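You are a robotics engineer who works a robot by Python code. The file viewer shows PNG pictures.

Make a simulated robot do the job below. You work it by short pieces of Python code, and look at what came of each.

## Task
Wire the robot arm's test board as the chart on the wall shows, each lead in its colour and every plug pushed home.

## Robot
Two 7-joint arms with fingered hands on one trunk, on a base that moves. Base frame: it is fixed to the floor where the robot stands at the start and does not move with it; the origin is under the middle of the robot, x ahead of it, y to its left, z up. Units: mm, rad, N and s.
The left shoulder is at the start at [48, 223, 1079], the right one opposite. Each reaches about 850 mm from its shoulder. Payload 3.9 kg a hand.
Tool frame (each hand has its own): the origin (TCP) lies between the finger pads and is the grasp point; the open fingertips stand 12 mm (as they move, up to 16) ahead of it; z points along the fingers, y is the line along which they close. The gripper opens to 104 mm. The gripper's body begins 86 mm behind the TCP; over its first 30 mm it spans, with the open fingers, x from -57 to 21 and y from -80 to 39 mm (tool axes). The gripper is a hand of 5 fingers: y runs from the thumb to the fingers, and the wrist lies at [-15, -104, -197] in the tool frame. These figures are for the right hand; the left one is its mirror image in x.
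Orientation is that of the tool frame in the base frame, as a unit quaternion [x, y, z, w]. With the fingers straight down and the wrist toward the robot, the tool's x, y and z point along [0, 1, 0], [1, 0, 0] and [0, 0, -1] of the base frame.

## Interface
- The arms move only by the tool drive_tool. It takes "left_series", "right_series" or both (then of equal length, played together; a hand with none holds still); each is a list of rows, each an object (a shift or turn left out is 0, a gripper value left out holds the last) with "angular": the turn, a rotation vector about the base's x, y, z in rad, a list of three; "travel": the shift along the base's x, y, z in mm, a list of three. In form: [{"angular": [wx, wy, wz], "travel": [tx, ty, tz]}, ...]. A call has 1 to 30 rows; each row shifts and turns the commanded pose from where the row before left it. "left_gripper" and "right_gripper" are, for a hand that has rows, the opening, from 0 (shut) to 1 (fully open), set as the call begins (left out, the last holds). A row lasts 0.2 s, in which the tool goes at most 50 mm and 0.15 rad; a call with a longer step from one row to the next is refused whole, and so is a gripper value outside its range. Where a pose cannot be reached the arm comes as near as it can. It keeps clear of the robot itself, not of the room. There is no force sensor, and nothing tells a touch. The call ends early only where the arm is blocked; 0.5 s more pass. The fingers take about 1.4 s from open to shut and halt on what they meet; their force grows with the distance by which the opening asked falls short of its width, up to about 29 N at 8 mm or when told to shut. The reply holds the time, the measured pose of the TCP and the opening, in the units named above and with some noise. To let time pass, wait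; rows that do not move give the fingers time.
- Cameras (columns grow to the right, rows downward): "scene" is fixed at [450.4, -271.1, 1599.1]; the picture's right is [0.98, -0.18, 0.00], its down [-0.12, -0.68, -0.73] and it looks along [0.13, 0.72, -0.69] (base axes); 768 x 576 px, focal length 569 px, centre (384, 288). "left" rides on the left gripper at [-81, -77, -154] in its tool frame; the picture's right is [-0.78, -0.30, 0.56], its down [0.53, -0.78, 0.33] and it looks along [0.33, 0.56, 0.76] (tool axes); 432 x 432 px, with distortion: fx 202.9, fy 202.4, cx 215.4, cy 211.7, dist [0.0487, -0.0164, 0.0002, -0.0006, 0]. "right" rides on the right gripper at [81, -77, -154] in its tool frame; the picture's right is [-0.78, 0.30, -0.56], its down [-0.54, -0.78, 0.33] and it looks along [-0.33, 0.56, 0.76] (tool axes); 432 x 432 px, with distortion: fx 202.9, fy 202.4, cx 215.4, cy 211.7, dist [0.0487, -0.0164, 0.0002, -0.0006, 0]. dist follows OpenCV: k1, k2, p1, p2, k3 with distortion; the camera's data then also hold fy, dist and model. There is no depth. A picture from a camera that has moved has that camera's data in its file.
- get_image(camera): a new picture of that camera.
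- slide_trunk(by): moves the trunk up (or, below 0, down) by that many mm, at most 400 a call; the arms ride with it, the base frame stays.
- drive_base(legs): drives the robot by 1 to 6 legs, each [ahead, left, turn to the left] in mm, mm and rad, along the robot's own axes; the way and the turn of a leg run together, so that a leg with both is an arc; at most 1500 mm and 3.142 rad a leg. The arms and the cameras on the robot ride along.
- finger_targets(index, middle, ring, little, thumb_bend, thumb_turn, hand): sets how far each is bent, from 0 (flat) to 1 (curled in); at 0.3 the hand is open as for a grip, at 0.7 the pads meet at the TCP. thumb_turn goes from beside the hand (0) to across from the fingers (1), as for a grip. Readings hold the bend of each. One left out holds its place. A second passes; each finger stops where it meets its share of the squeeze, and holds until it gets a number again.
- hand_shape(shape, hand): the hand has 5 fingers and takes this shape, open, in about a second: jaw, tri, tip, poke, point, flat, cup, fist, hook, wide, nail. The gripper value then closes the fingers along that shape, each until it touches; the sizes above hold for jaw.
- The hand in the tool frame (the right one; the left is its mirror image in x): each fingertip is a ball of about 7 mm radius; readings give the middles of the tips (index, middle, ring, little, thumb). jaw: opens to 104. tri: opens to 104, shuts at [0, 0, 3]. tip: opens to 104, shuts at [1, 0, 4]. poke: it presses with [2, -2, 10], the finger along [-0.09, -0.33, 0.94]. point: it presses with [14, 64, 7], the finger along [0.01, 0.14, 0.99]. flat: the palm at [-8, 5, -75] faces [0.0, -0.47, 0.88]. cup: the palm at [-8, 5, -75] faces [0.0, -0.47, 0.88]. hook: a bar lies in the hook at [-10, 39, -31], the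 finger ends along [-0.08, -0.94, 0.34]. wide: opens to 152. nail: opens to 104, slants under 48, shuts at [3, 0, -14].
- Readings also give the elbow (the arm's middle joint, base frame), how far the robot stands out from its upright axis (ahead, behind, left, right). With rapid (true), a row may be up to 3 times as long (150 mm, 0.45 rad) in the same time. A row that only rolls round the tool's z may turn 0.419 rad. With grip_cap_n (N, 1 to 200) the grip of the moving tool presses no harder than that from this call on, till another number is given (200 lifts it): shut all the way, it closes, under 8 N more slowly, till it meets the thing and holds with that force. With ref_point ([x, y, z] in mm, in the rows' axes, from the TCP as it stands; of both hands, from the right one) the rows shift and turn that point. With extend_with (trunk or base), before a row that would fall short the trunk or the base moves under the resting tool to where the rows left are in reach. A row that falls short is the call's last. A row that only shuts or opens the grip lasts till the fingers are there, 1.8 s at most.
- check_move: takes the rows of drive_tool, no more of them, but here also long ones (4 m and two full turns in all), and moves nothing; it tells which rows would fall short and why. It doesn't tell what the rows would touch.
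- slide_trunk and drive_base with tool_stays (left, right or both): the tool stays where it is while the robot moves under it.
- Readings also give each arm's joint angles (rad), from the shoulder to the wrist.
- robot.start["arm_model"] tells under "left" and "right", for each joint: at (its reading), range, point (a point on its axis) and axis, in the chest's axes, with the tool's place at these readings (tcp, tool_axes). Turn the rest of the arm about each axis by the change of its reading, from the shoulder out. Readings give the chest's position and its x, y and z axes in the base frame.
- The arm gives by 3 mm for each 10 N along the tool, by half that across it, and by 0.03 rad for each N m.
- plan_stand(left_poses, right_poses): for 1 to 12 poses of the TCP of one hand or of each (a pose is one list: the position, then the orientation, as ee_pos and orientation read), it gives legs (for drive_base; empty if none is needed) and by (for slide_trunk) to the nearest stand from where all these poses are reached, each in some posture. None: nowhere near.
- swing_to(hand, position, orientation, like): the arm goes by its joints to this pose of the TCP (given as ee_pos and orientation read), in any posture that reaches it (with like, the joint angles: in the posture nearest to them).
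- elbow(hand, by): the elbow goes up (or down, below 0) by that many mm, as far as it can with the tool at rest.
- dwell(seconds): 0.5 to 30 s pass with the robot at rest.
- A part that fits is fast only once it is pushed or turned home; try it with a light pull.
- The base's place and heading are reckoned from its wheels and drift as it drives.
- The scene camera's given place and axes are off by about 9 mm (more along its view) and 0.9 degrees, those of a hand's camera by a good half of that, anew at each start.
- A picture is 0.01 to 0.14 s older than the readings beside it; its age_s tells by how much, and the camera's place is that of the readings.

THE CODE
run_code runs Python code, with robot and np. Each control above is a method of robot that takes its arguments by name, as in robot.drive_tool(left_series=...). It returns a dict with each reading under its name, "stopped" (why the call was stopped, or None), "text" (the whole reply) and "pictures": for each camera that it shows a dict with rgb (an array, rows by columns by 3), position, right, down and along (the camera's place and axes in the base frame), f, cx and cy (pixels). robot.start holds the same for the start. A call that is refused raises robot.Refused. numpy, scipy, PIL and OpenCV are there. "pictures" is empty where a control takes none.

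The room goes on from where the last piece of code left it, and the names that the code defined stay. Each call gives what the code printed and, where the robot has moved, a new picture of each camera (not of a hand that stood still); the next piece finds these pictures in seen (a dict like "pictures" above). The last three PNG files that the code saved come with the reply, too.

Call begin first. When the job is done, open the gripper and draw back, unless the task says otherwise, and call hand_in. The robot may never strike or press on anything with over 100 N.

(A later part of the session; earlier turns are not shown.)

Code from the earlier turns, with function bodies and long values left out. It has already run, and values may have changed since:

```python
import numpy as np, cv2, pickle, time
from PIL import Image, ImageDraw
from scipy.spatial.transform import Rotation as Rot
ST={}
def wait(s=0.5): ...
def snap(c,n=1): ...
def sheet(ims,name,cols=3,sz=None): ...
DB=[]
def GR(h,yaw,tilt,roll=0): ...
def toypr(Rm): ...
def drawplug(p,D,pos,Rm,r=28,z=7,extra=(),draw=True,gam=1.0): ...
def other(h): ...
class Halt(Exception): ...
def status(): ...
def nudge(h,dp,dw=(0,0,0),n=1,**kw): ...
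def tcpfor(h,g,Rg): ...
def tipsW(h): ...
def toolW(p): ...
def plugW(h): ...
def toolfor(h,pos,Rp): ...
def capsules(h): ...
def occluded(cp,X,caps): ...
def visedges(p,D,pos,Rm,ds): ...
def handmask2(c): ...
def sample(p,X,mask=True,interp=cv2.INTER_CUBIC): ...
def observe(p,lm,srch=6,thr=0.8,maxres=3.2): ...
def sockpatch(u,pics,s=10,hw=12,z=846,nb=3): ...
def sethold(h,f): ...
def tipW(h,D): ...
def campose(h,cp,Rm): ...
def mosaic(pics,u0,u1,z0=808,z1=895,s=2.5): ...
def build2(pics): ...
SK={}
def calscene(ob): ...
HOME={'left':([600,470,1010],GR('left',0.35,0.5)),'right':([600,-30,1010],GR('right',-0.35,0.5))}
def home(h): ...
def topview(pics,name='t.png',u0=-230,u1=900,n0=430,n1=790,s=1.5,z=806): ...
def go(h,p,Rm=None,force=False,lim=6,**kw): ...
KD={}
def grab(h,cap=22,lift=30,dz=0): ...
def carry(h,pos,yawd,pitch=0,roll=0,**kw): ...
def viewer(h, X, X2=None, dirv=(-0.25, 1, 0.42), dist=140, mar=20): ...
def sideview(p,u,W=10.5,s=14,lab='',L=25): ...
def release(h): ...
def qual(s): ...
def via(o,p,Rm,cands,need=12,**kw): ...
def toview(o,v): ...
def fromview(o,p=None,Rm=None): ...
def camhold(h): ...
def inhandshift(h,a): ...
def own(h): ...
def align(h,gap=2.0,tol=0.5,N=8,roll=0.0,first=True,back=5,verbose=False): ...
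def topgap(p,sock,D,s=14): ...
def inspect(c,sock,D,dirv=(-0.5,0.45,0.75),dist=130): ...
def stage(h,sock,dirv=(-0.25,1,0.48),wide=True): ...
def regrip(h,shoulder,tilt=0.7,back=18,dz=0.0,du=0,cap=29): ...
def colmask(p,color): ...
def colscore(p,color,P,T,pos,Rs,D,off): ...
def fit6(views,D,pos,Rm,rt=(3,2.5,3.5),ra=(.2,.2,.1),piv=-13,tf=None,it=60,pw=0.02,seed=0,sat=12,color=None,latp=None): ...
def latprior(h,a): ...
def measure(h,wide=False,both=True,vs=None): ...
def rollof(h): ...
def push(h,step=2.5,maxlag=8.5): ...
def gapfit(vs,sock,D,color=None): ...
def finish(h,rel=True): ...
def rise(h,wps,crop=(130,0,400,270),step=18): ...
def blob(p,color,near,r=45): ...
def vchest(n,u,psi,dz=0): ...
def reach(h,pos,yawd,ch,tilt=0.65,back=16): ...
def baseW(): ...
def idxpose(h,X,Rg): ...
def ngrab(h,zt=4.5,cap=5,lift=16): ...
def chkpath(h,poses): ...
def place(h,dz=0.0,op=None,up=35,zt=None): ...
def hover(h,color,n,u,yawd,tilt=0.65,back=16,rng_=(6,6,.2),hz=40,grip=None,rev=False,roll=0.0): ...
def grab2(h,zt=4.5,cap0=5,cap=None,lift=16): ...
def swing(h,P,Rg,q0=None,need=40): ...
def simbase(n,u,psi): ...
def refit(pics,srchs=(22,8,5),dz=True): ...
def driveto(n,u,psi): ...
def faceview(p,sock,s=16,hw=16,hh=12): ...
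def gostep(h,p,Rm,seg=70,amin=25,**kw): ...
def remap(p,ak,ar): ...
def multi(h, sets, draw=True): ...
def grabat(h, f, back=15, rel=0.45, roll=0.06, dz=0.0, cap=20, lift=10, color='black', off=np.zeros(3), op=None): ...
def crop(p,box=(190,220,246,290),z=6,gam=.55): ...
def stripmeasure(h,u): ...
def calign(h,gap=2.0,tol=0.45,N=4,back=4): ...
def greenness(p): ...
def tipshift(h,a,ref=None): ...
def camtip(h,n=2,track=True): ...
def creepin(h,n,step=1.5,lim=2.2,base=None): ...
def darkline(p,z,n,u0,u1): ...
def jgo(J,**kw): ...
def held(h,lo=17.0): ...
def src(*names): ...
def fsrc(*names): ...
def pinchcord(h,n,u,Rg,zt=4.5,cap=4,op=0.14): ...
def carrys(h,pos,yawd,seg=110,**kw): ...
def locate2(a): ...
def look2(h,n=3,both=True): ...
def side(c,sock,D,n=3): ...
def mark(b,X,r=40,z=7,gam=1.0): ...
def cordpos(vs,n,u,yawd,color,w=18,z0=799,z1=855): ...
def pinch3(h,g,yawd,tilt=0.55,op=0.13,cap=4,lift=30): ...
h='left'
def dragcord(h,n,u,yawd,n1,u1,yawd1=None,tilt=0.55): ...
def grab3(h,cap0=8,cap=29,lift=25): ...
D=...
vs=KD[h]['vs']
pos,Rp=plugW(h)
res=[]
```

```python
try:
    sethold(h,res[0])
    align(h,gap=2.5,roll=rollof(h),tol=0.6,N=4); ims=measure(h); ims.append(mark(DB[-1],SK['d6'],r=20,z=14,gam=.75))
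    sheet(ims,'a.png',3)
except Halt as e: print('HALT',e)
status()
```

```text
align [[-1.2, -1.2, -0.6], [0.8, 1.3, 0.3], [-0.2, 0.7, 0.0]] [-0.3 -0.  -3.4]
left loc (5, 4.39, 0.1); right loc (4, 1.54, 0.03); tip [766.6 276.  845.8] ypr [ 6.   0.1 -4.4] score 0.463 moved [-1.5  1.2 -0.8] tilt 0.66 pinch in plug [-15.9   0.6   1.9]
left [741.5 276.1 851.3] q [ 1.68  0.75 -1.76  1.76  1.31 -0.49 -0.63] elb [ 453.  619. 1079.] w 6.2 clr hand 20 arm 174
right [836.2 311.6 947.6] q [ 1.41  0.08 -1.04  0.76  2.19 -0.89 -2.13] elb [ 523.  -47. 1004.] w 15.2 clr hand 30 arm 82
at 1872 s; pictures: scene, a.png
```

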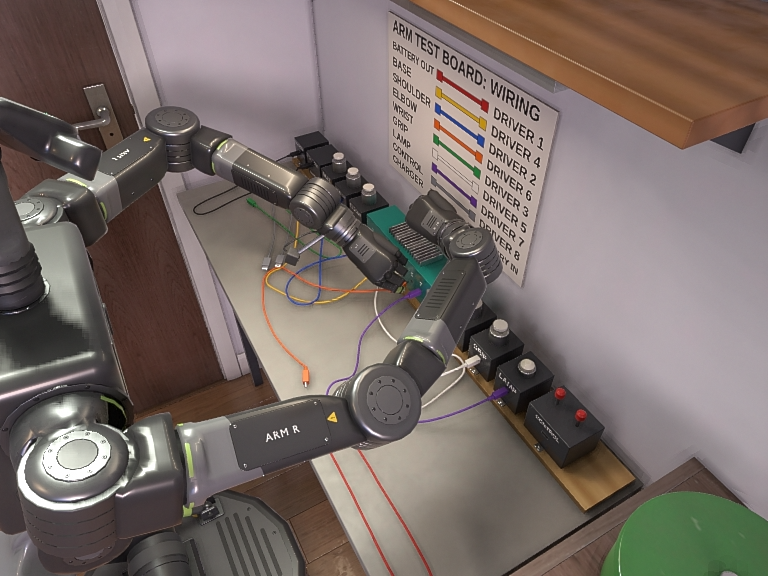

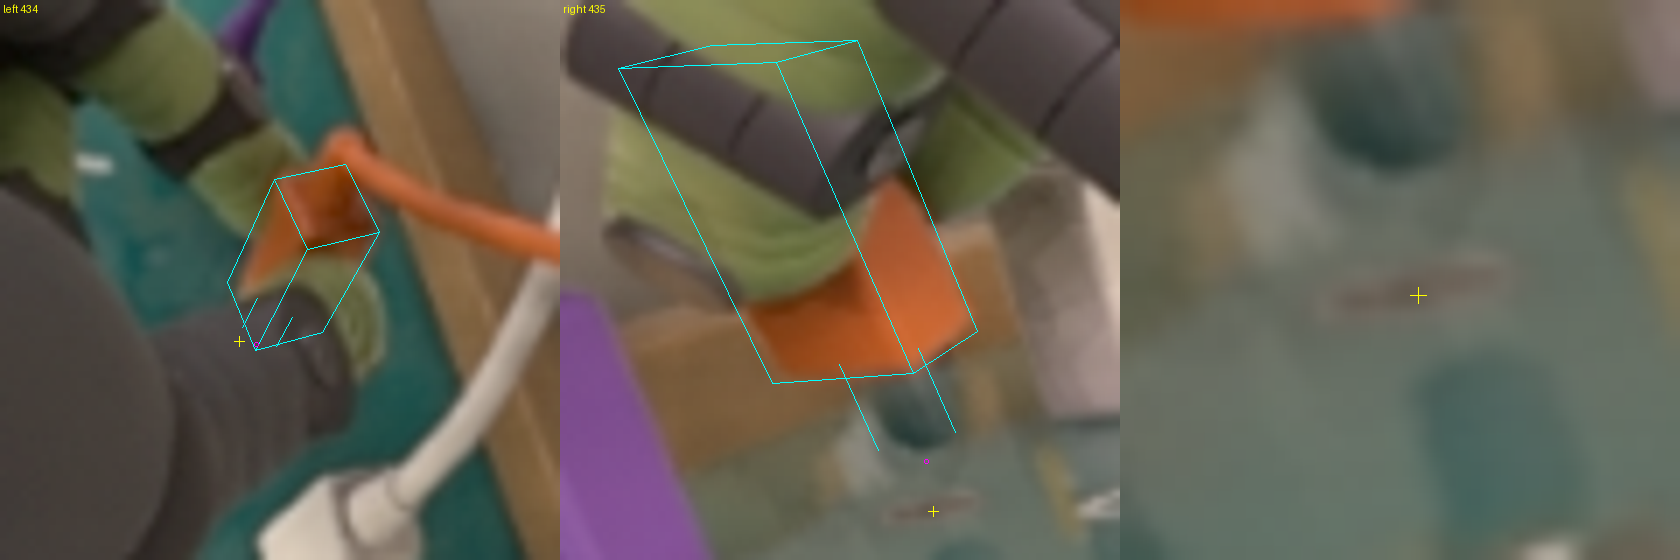

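```python
print(ST[h+'_fingertips'], tipsW(h).round(1))
a,b=KD[h]['vs']
sheet([Image.fromarray(b['rgb']).crop((0,60,200,260)).resize((900,900),Image.BICUBIC),Image.fromarray(a['rgb']).crop((130,180,330,380)).resize((900,900),Image.BICUBIC)],'a.png',2)
for p in DB[-6:]: print(p['id'],p['cam'])
```

```text
[[-1.0, 9.9, 4.6], [7.8, -2.7, -59.6], [25.0, -3.5, -64.5], [36.6, -5.2, -69.8], [-2.8, -9.7, 1.9]] [[743.7 266.2 847.2]
 [740.3 285.8 847.9]]
430 left
431 right
432 left
433 right
434 left
435 right
at 1872 s; pictures: a.png
```

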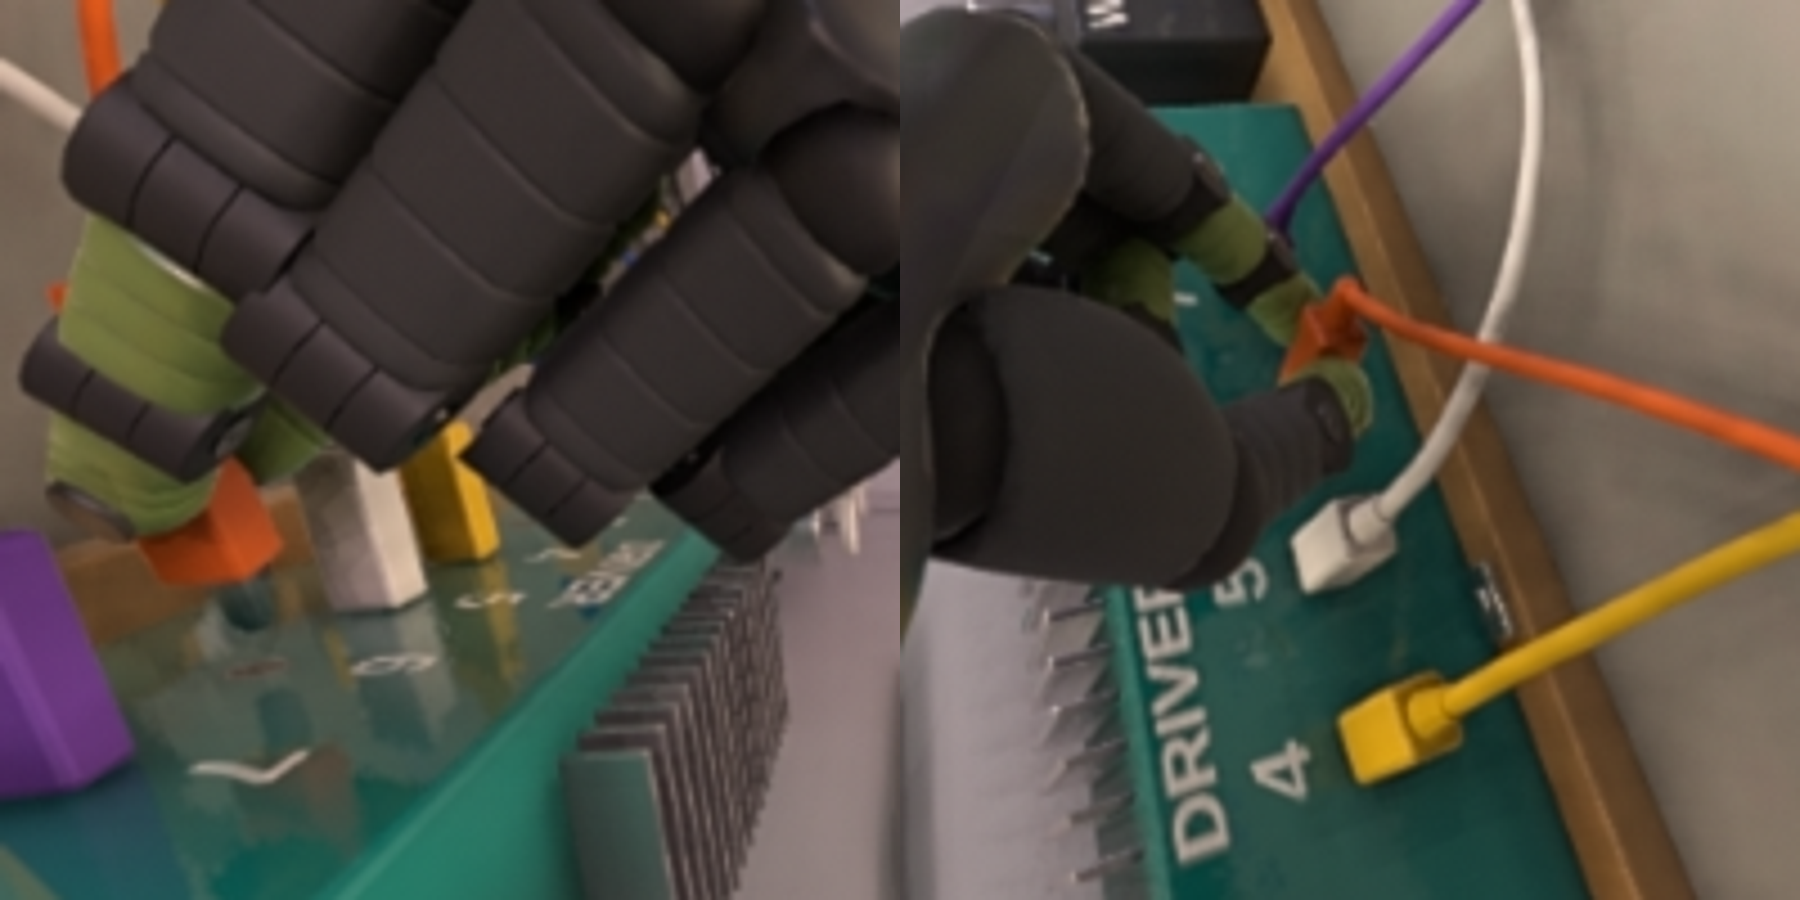

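```python
try:
    nudge(h,[-4,0,0],n=2,grip_cap_n=14); wait(1.0); print(ST[h+'_fingertips'][0],ST[h+'_fingertips'][4])
    ims=measure(h,wide=True); ims.append(mark(DB[-1],SK['d6'],r=40,z=7,gam=.75))
    sheet(ims,'a.png',3)
except Halt as e: print('HALT',e)
status()
```

```text
[-1.5, 9.6, 5.1] [-1.0, -12.1, 2.6]
left loc (7, 2.56, 0.07); right loc (4, 1.54, 0.03); tip [764.  276.9 845.7] ypr [6.8 0.  0.7] score 0.537 moved [ 0.8  1.8 -0.3] tilt 0.66 pinch in plug [-16.4   1.3   2. ]
left [738.1 275.3 851.5] q [ 1.67  0.76 -1.76  1.77  1.29 -0.49 -0.61] elb [ 451.  619. 1074.] w 5.2 clr hand 23 arm 172
right [836.2 311.6 947.6] q [ 1.41  0.08 -1.04  0.76  2.19 -0.89 -2.13] elb [ 523.  -47. 1004.] w 15.2 clr hand 30 arm 82
at 1874 s; pictures: scene, left, a.png
```

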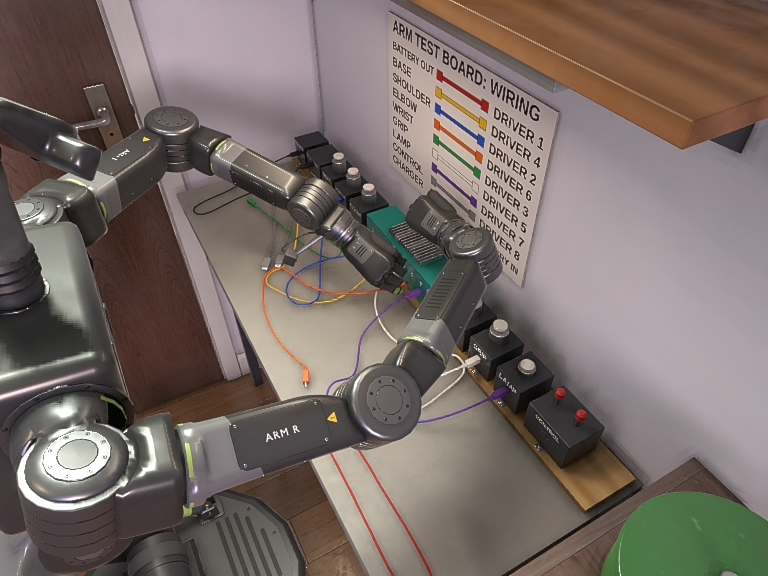

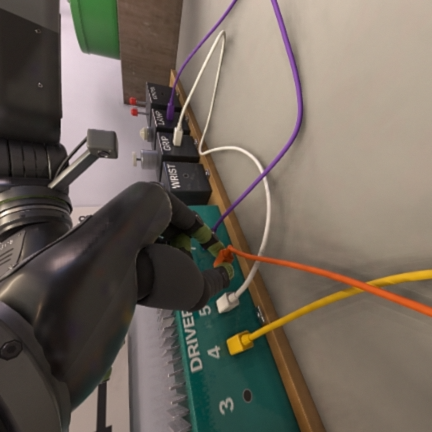

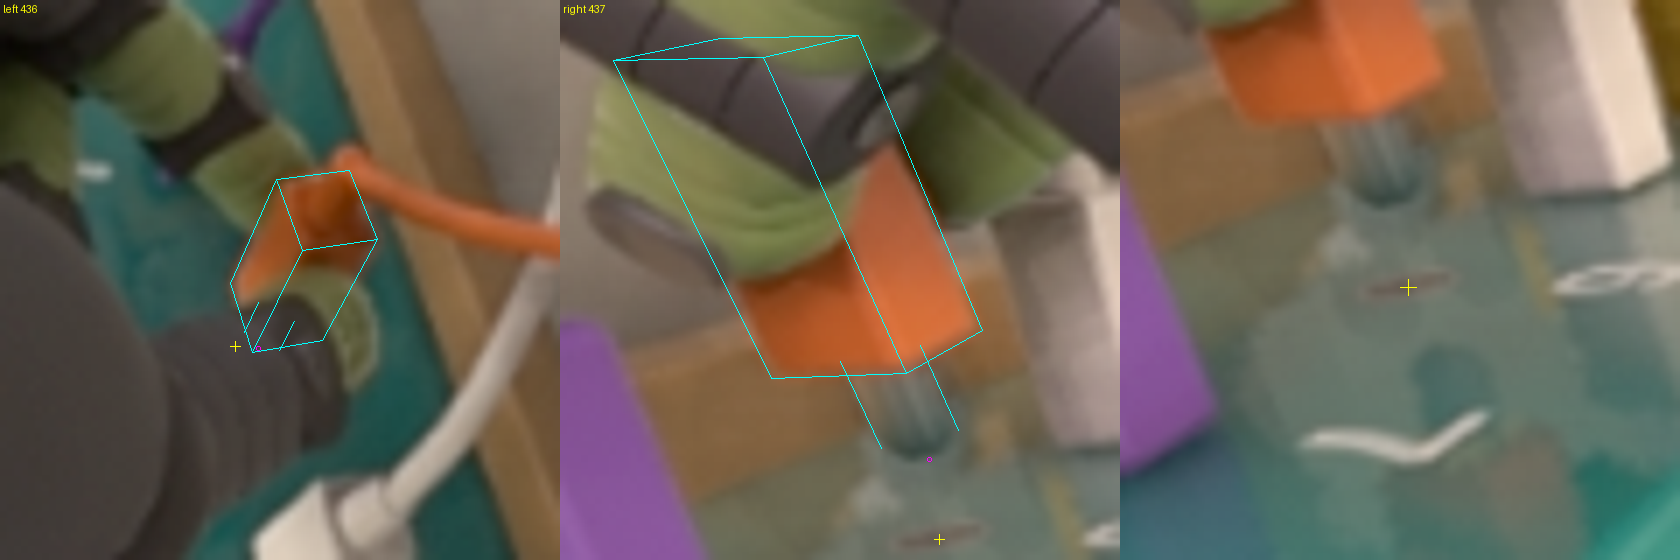

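```python
try:
    align(h,gap=3,roll=rollof(h),tol=0.7,N=3); ims=measure(h); ims.append(mark(DB[-1],SK['d6'],r=20,z=14,gam=.75))
    align(h,gap=2,first=False,tol=0.5,N=4); ims+=measure(h); ims.append(mark(DB[-1],SK['d6'],r=20,z=14,gam=.75))
    sheet(ims,'a.png',3)
except Halt as e: print('HALT',e)
status()
```

```text
align [[-0.2, -0.1, -0.1]] [ 0.2 -0.3  0.6]
left loc (6, 0.91, 0.09); right loc (4, 1.52, 0.04); tip [767.9 272.4 846.4] ypr [-2.8 -1.1 -2.3] score 0.545 moved [ 0.5 -1.1 -0.2] tilt 0.65 pinch in plug [-16.4   0.4   2.3]
align [[-0.7, -1.3, -0.1], [-1.3, -1.4, -1.3], [1.0, 0.9, -0.1], [-0.8, -1.8, -0.0], [0.0, 0.9, 1.7]] [-2.6 -1.  -2.3]
left loc (5, 2.84, 0.07); right loc (4, 1.53, 0.03); tip [769.5 273.2 846.9] ypr [-4.5 -0.8 -2.5] score 0.573 moved [ 0.8 -1.4 -1.2] tilt 0.65 pinch in plug [-16.7   0.9   1.9]
left [742.3 277.  854.2] q [ 1.66  0.76 -1.73  1.7   1.62 -0.49 -1.01] elb [ 452.  623. 1075.] w 4.7 clr hand 23 arm 173
right [836.2 311.6 947.6] q [ 1.41  0.08 -1.04  0.76  2.19 -0.89 -2.13] elb [ 523.  -47. 1004.] w 15.2 clr hand 31 arm 83
at 1884 s; pictures: scene, left, a.png
```

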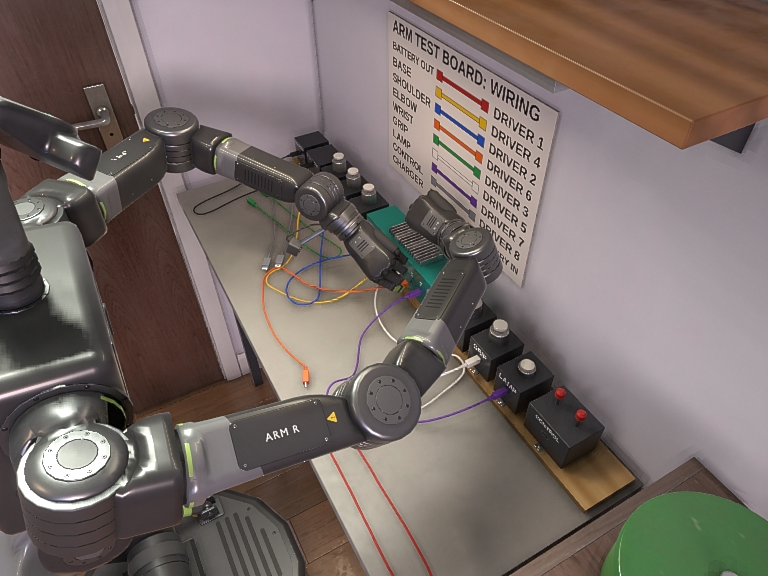

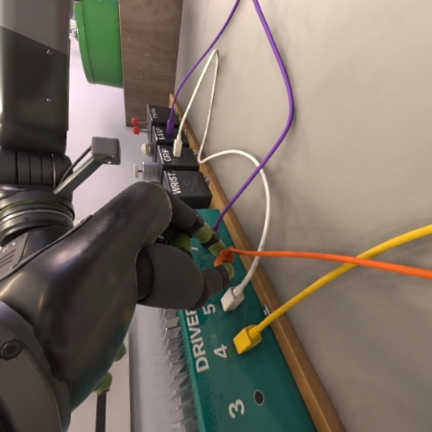

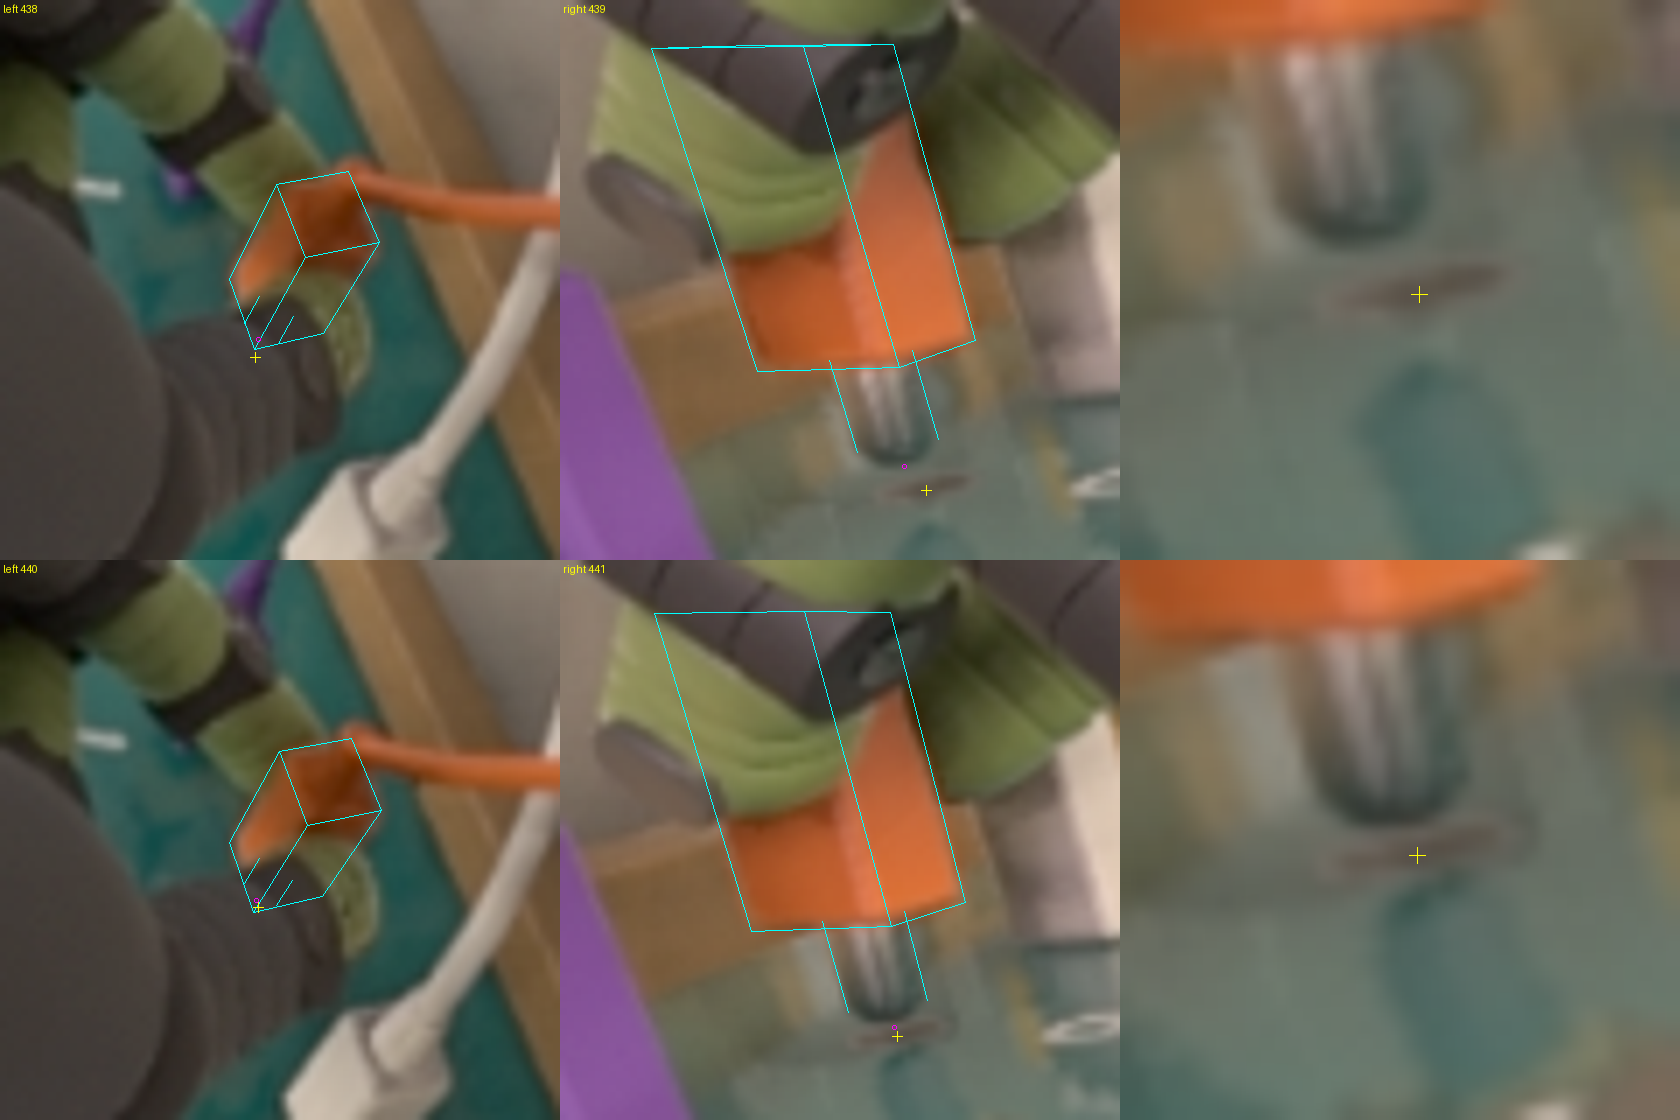

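```python
def enter(h,n=3,step=1.7,ims=None):
    o=other(h); S=SK[KD[h]['sock']]; D=KD[h]['D']; out=[]
    for i in range(n):
        nudge(h,[step,0,0]); wait(0.5); b=snap(o,2); locate2(b); out.append(mark(b,S-[5,0,0],r=40,z=7,gam=.75))
        print((tipW(h,D)[0]-S).round(1),ST[h+'_fingertips'][0],ST[h+'_fingertips'][4])
    return out
try:
    ims=enter(h); ims+=measure(h); sheet(ims,'a.png',3)
except Halt as e: print('HALT',e)
status()
```

```text
[ 0.8 -1.5 -0.5] [-2.0, 9.6, 4.8] [-2.1, -10.4, 3.6]
[ 3.4 -1.2  0.3] [-2.0, 9.6, 4.8] [-2.1, -10.4, 3.6]
[ 4.3 -0.8 -1.1] [-0.8, 10.1, 4.0] [-0.5, -9.5, 2.1]
left loc (5, 4.01, 0.09); right loc (4, 1.6, 0.04); tip [772.8 272.8 847.3] ypr [-4.4 -1.2 -0.1] score 0.586 moved [-1.9 -0.5  1.9] tilt 0.65 pinch in plug [-15.2   0.1   2.6]
left [747.5 277.1 852.7] q [ 1.66  0.75 -1.72  1.67  1.64 -0.5  -1.04] elb [ 453.  620. 1075.] w 6.9 clr hand 19 arm 175
right [836.1 311.6 947.7] q [ 1.41  0.08 -1.04  0.76  2.19 -0.89 -2.13] elb [ 520.  -46. 1006.] w 15.2 clr hand 31 arm 84
at 1888 s; pictures: scene, left, a.png
```

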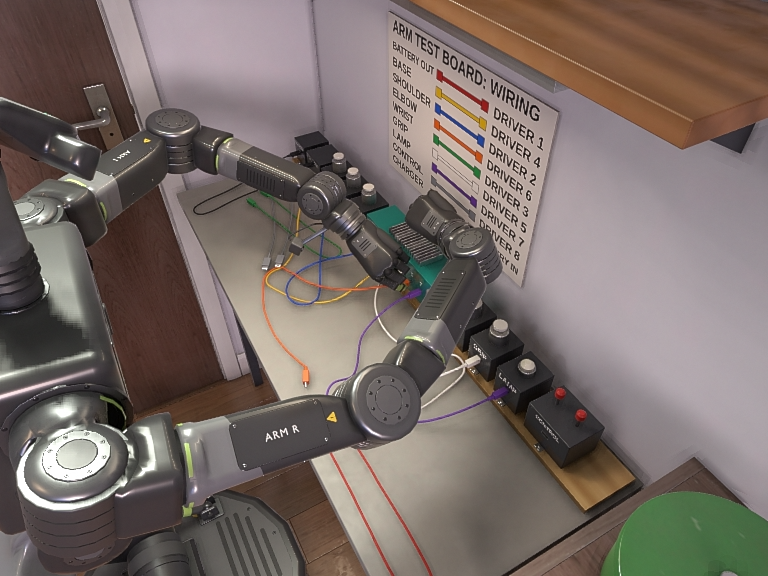

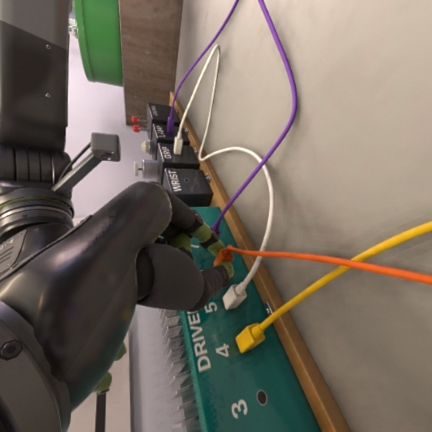

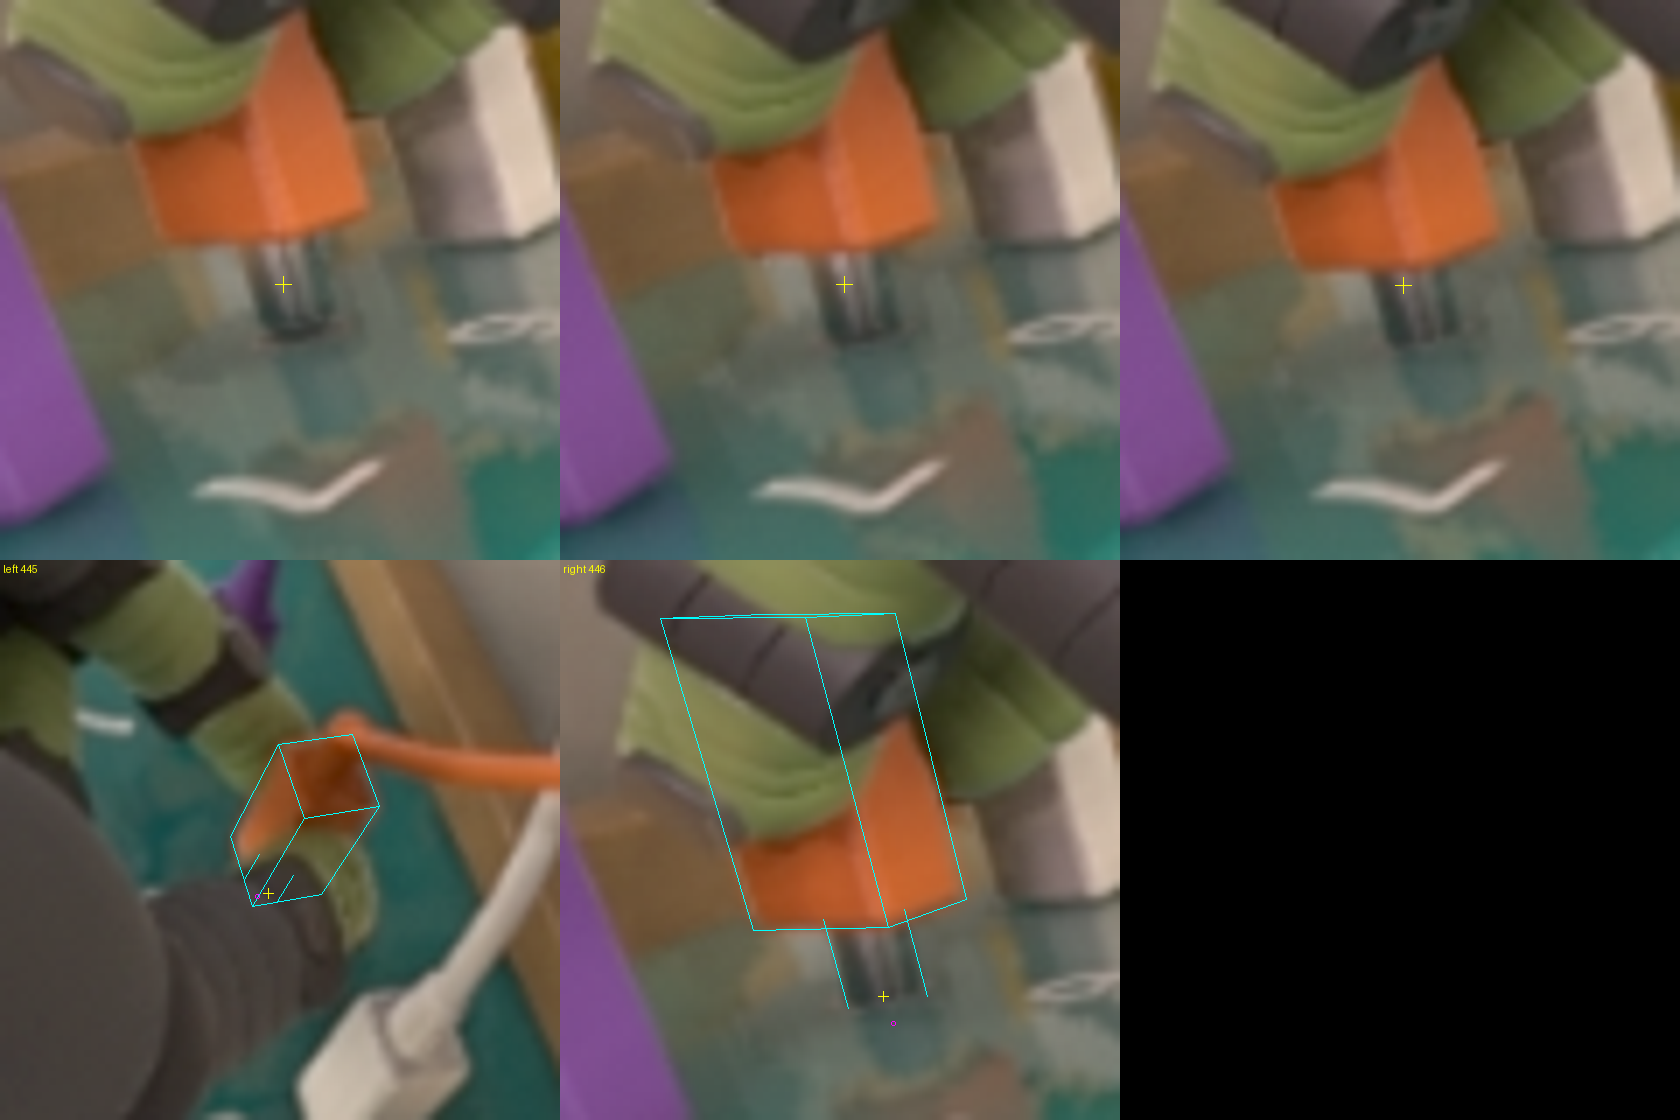

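```python
try:
    nudge(h,[0.5,-1.5,0]); ims=enter(h,n=2,step=1.7); ims+=measure(h); sheet(ims,'a.png',2)
except Halt as e: print('HALT',e)
status()
```

```text
[5.6 0.6 1.4] [-10.9, 4.9, 3.2] [0.2, -9.1, 2.4]
[ 6.4 -4.1  0.3] [-1.2, 8.0, 3.6] [-2.1, -8.6, 1.7]
left loc (4, 4.89, 0.11); right loc (4, 2.72, 0.03); tip [774.9 272.2 847.5] ypr [ 1.5 -0.4 -1.5] score 0.555 moved [-1.9  2.3  0.9] tilt 0.65 pinch in plug [-14.5   2.    2.2]
left [751.5 274.3 852. ] q [ 1.65  0.74 -1.72  1.66  1.66 -0.5  -1.06] elb [ 455.  615. 1071.] w 5.8 clr hand 15 arm 179
right [835.3 310.7 947.2] q [ 1.41  0.08 -1.04  0.76  2.19 -0.89 -2.13] elb [ 521.  -42. 1004.] w 15.2 clr hand 31 arm 83
at 1892 s; pictures: scene, left, a.png
```

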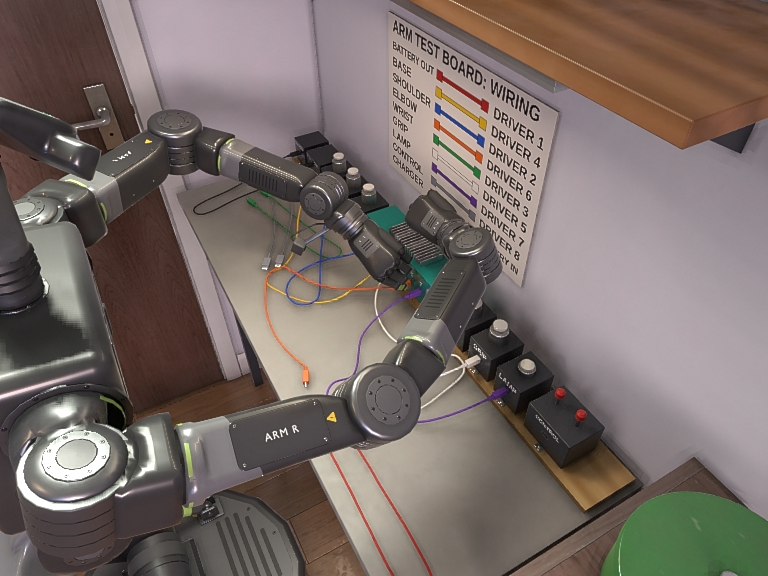

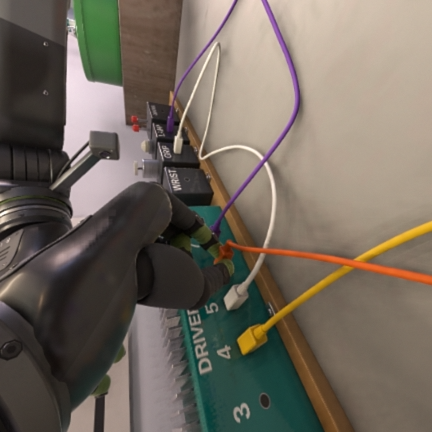

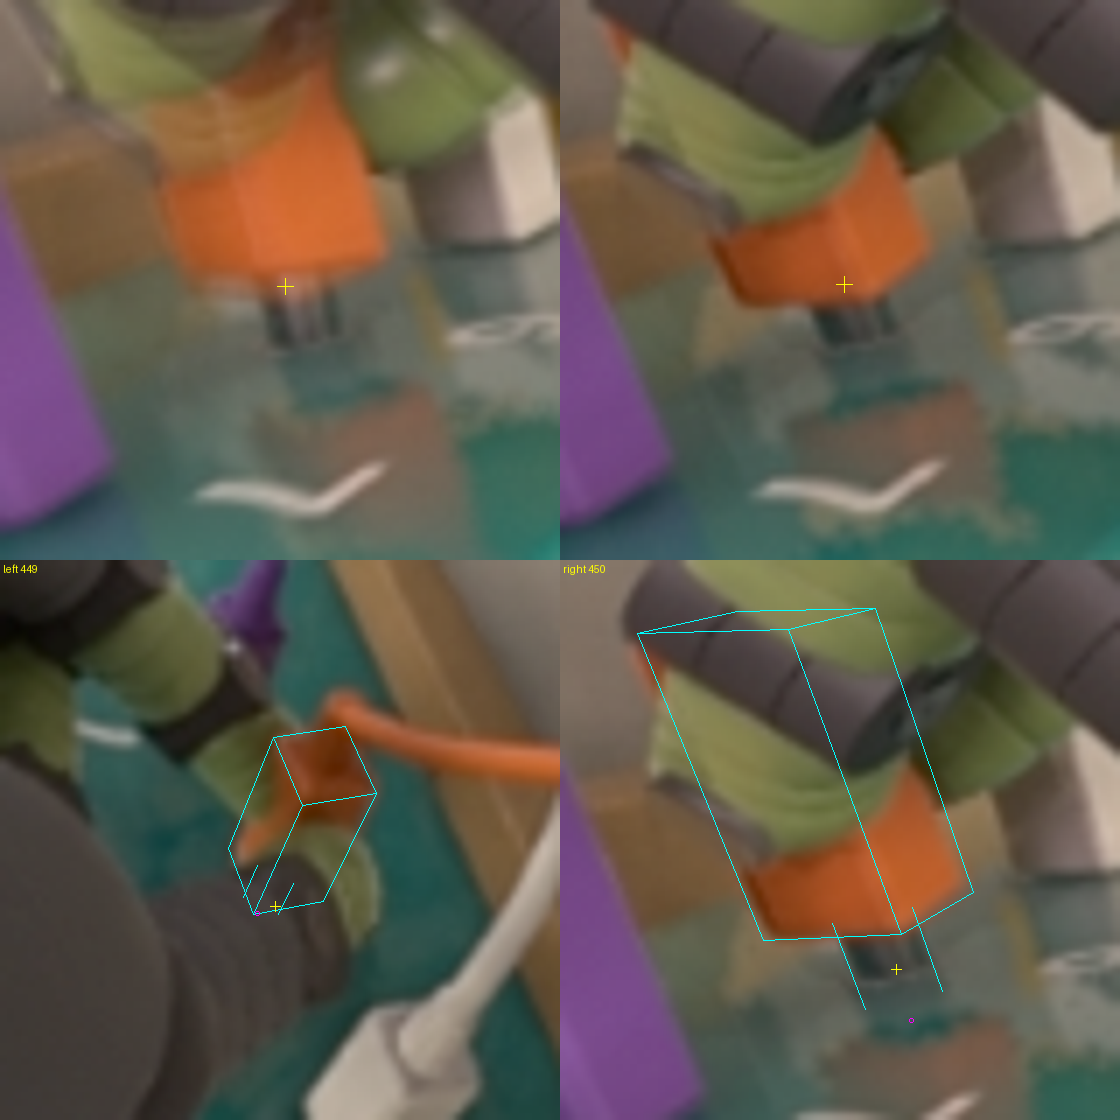

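```python
try:
    nudge(h,[0,2.0,0],grip_cap_n=22); ims=enter(h,n=3,step=2.0); a=snap(h,2); ims.append(crop(a,box=(180,210,273,303),z=6,gam=.75)); sheet(ims,'a.png',2)
except Halt as e: print('HALT',e)
status()
```

```text
[4.9 0.7 2.1] [-1.2, 8.0, 3.6] [-1.8, -8.1, 2.4]
[ 5.2 -0.1  2.8] [-1.2, 8.0, 3.6] [-1.8, -8.1, 2.4]
[7.7 1.9 2.5] [-1.2, 8.0, 3.6] [-0.3, -7.4, 1.4]
left [755.  277.8 853.5] q [ 1.64  0.73 -1.7   1.63  1.68 -0.52 -1.1 ] elb [ 458.  613. 1070.] w 4.2 clr hand 12 arm 176
right [836.2 312.4 946.7] q [ 1.41  0.07 -1.04  0.76  2.19 -0.89 -2.13] elb [ 521.  -42. 1003.] w 15.2 clr hand 30 arm 83
at 1896 s; pictures: scene, left, a.png
```

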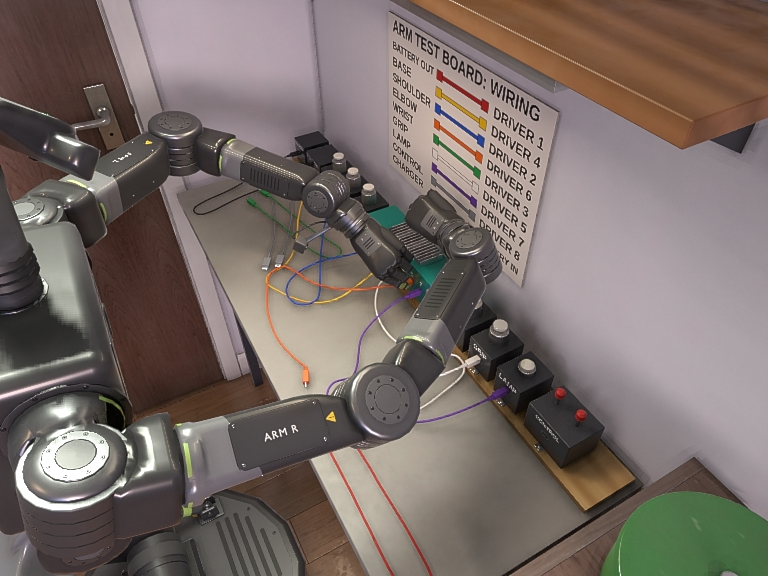

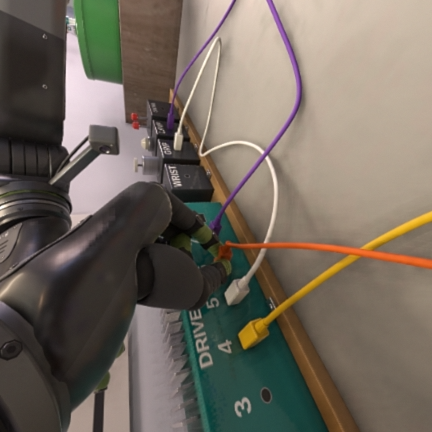

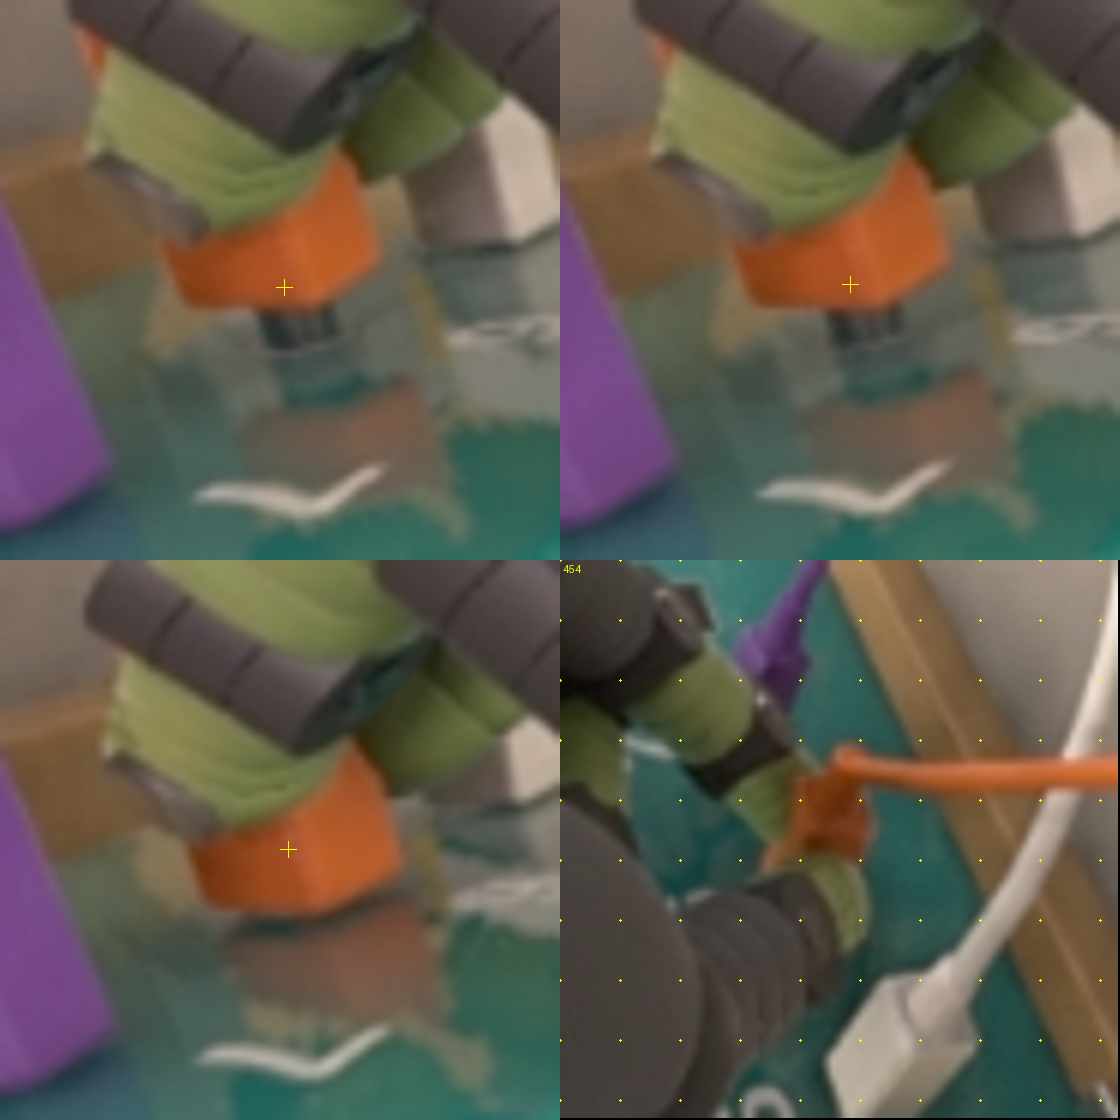

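```python
try:
    ims=enter(h,n=2,step=1.6); KD[h]['lag']=6; release(h); im=side('right','d6',D); b=DB[-1]; gapfit([b],'d6',D,'orange'); sheet(ims+[im,mark(b,SK['d6']-[5,0,0],gam=.75)],'a.png',2)
except Halt as e: print('HALT',e)
status()
```

```text
[8.6 0.6 3.3] [-1.2, 8.0, 3.6] [-0.3, -7.4, 1.4]
[8.9 0.7 3.1] [-1.2, 8.0, 3.6] [-0.3, -7.4, 1.4]
d6 gap 0.7 [-0.5 -1.  13.8] 0.609
left [737.1 277.  887.3] q [ 1.74  0.78 -1.72  1.74  1.65 -0.55 -0.98] elb [ 446.  628. 1091.] w 15.0 clr hand 40 arm 169
right [837.2 311.8 946.6] q [ 1.41  0.08 -1.04  0.77  2.19 -0.89 -2.12] elb [ 521.  -45. 1002.] w 15.2 clr hand 30 arm 83
at 1903 s; pictures: scene, left, a.png
```

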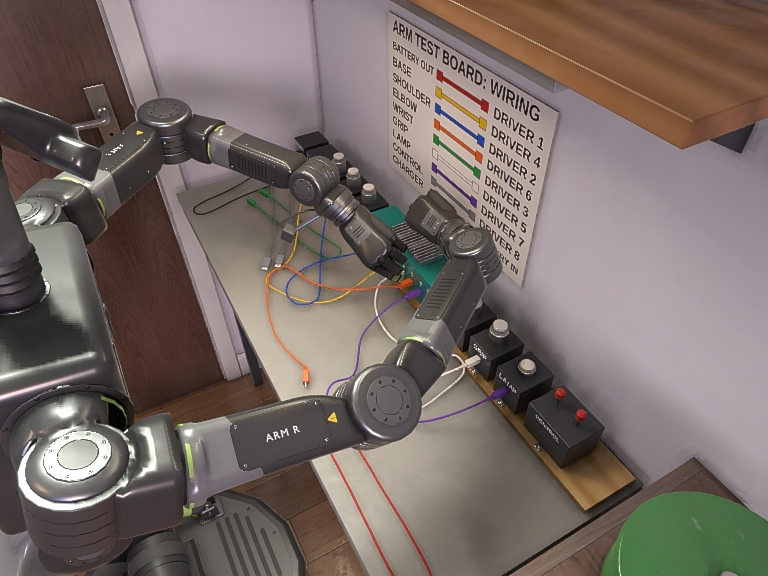

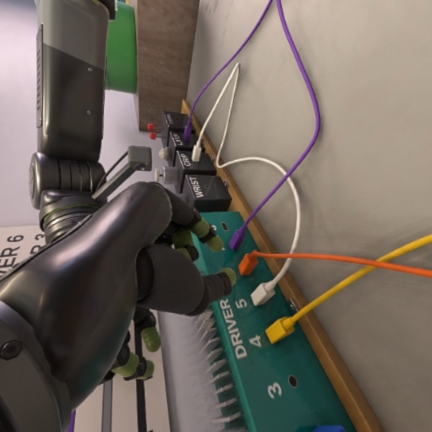

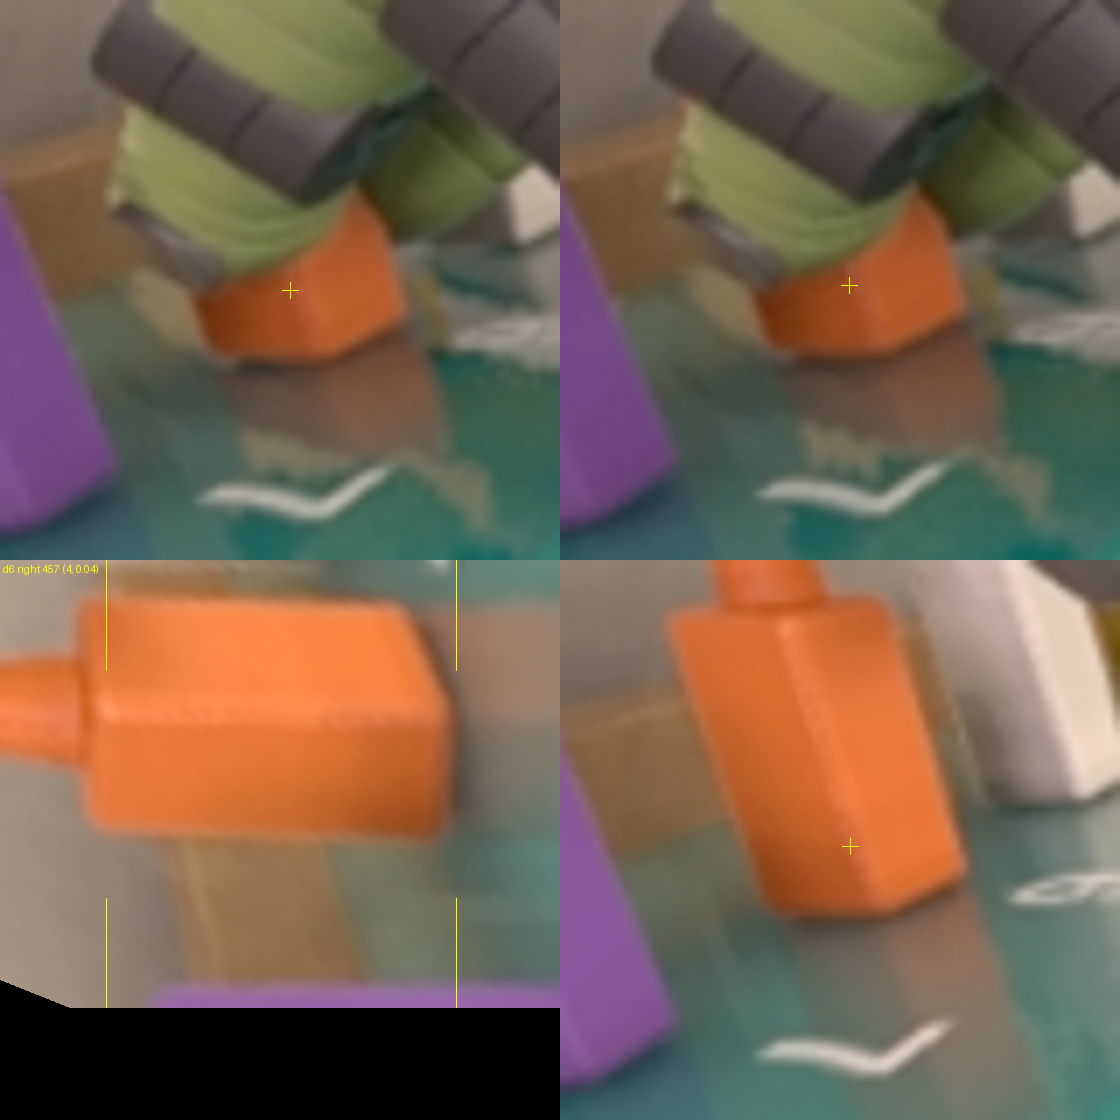

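```python
try:
    fromview('right',np.array([600,-90,1030.]),HOME['right'][1])
    gostep('left',np.array([590,380,950.]),GR('left',0,0.45),seg=100); wait(0.6)
    pr=snap('right',2); locate2(pr); pl=snap('left',2); locate2(pl)
    topview([pl],'t.png',u0=0,u1=600,n0=430,n1=790,s=2.8,z=806)
except Halt as e: print('HALT',e)
status()
```

```text
left clear [101, 80]
left [589.3 379.6 951.2] q [ 1.97  1.25 -1.67  2.18  1.84 -0.89 -0.83] elb [ 319.  715. 1108.] w 15.0 clr hand 154 arm 80
right [ 599.3  -88.  1031.4] q [ 1.99  1.39 -1.4   2.15  1.74 -1.12 -0.56] elb [ 283. -354. 1105.] w 15.2 clr hand 166 arm 232
at 1911 s; pictures: scene, right, left, t.png
```

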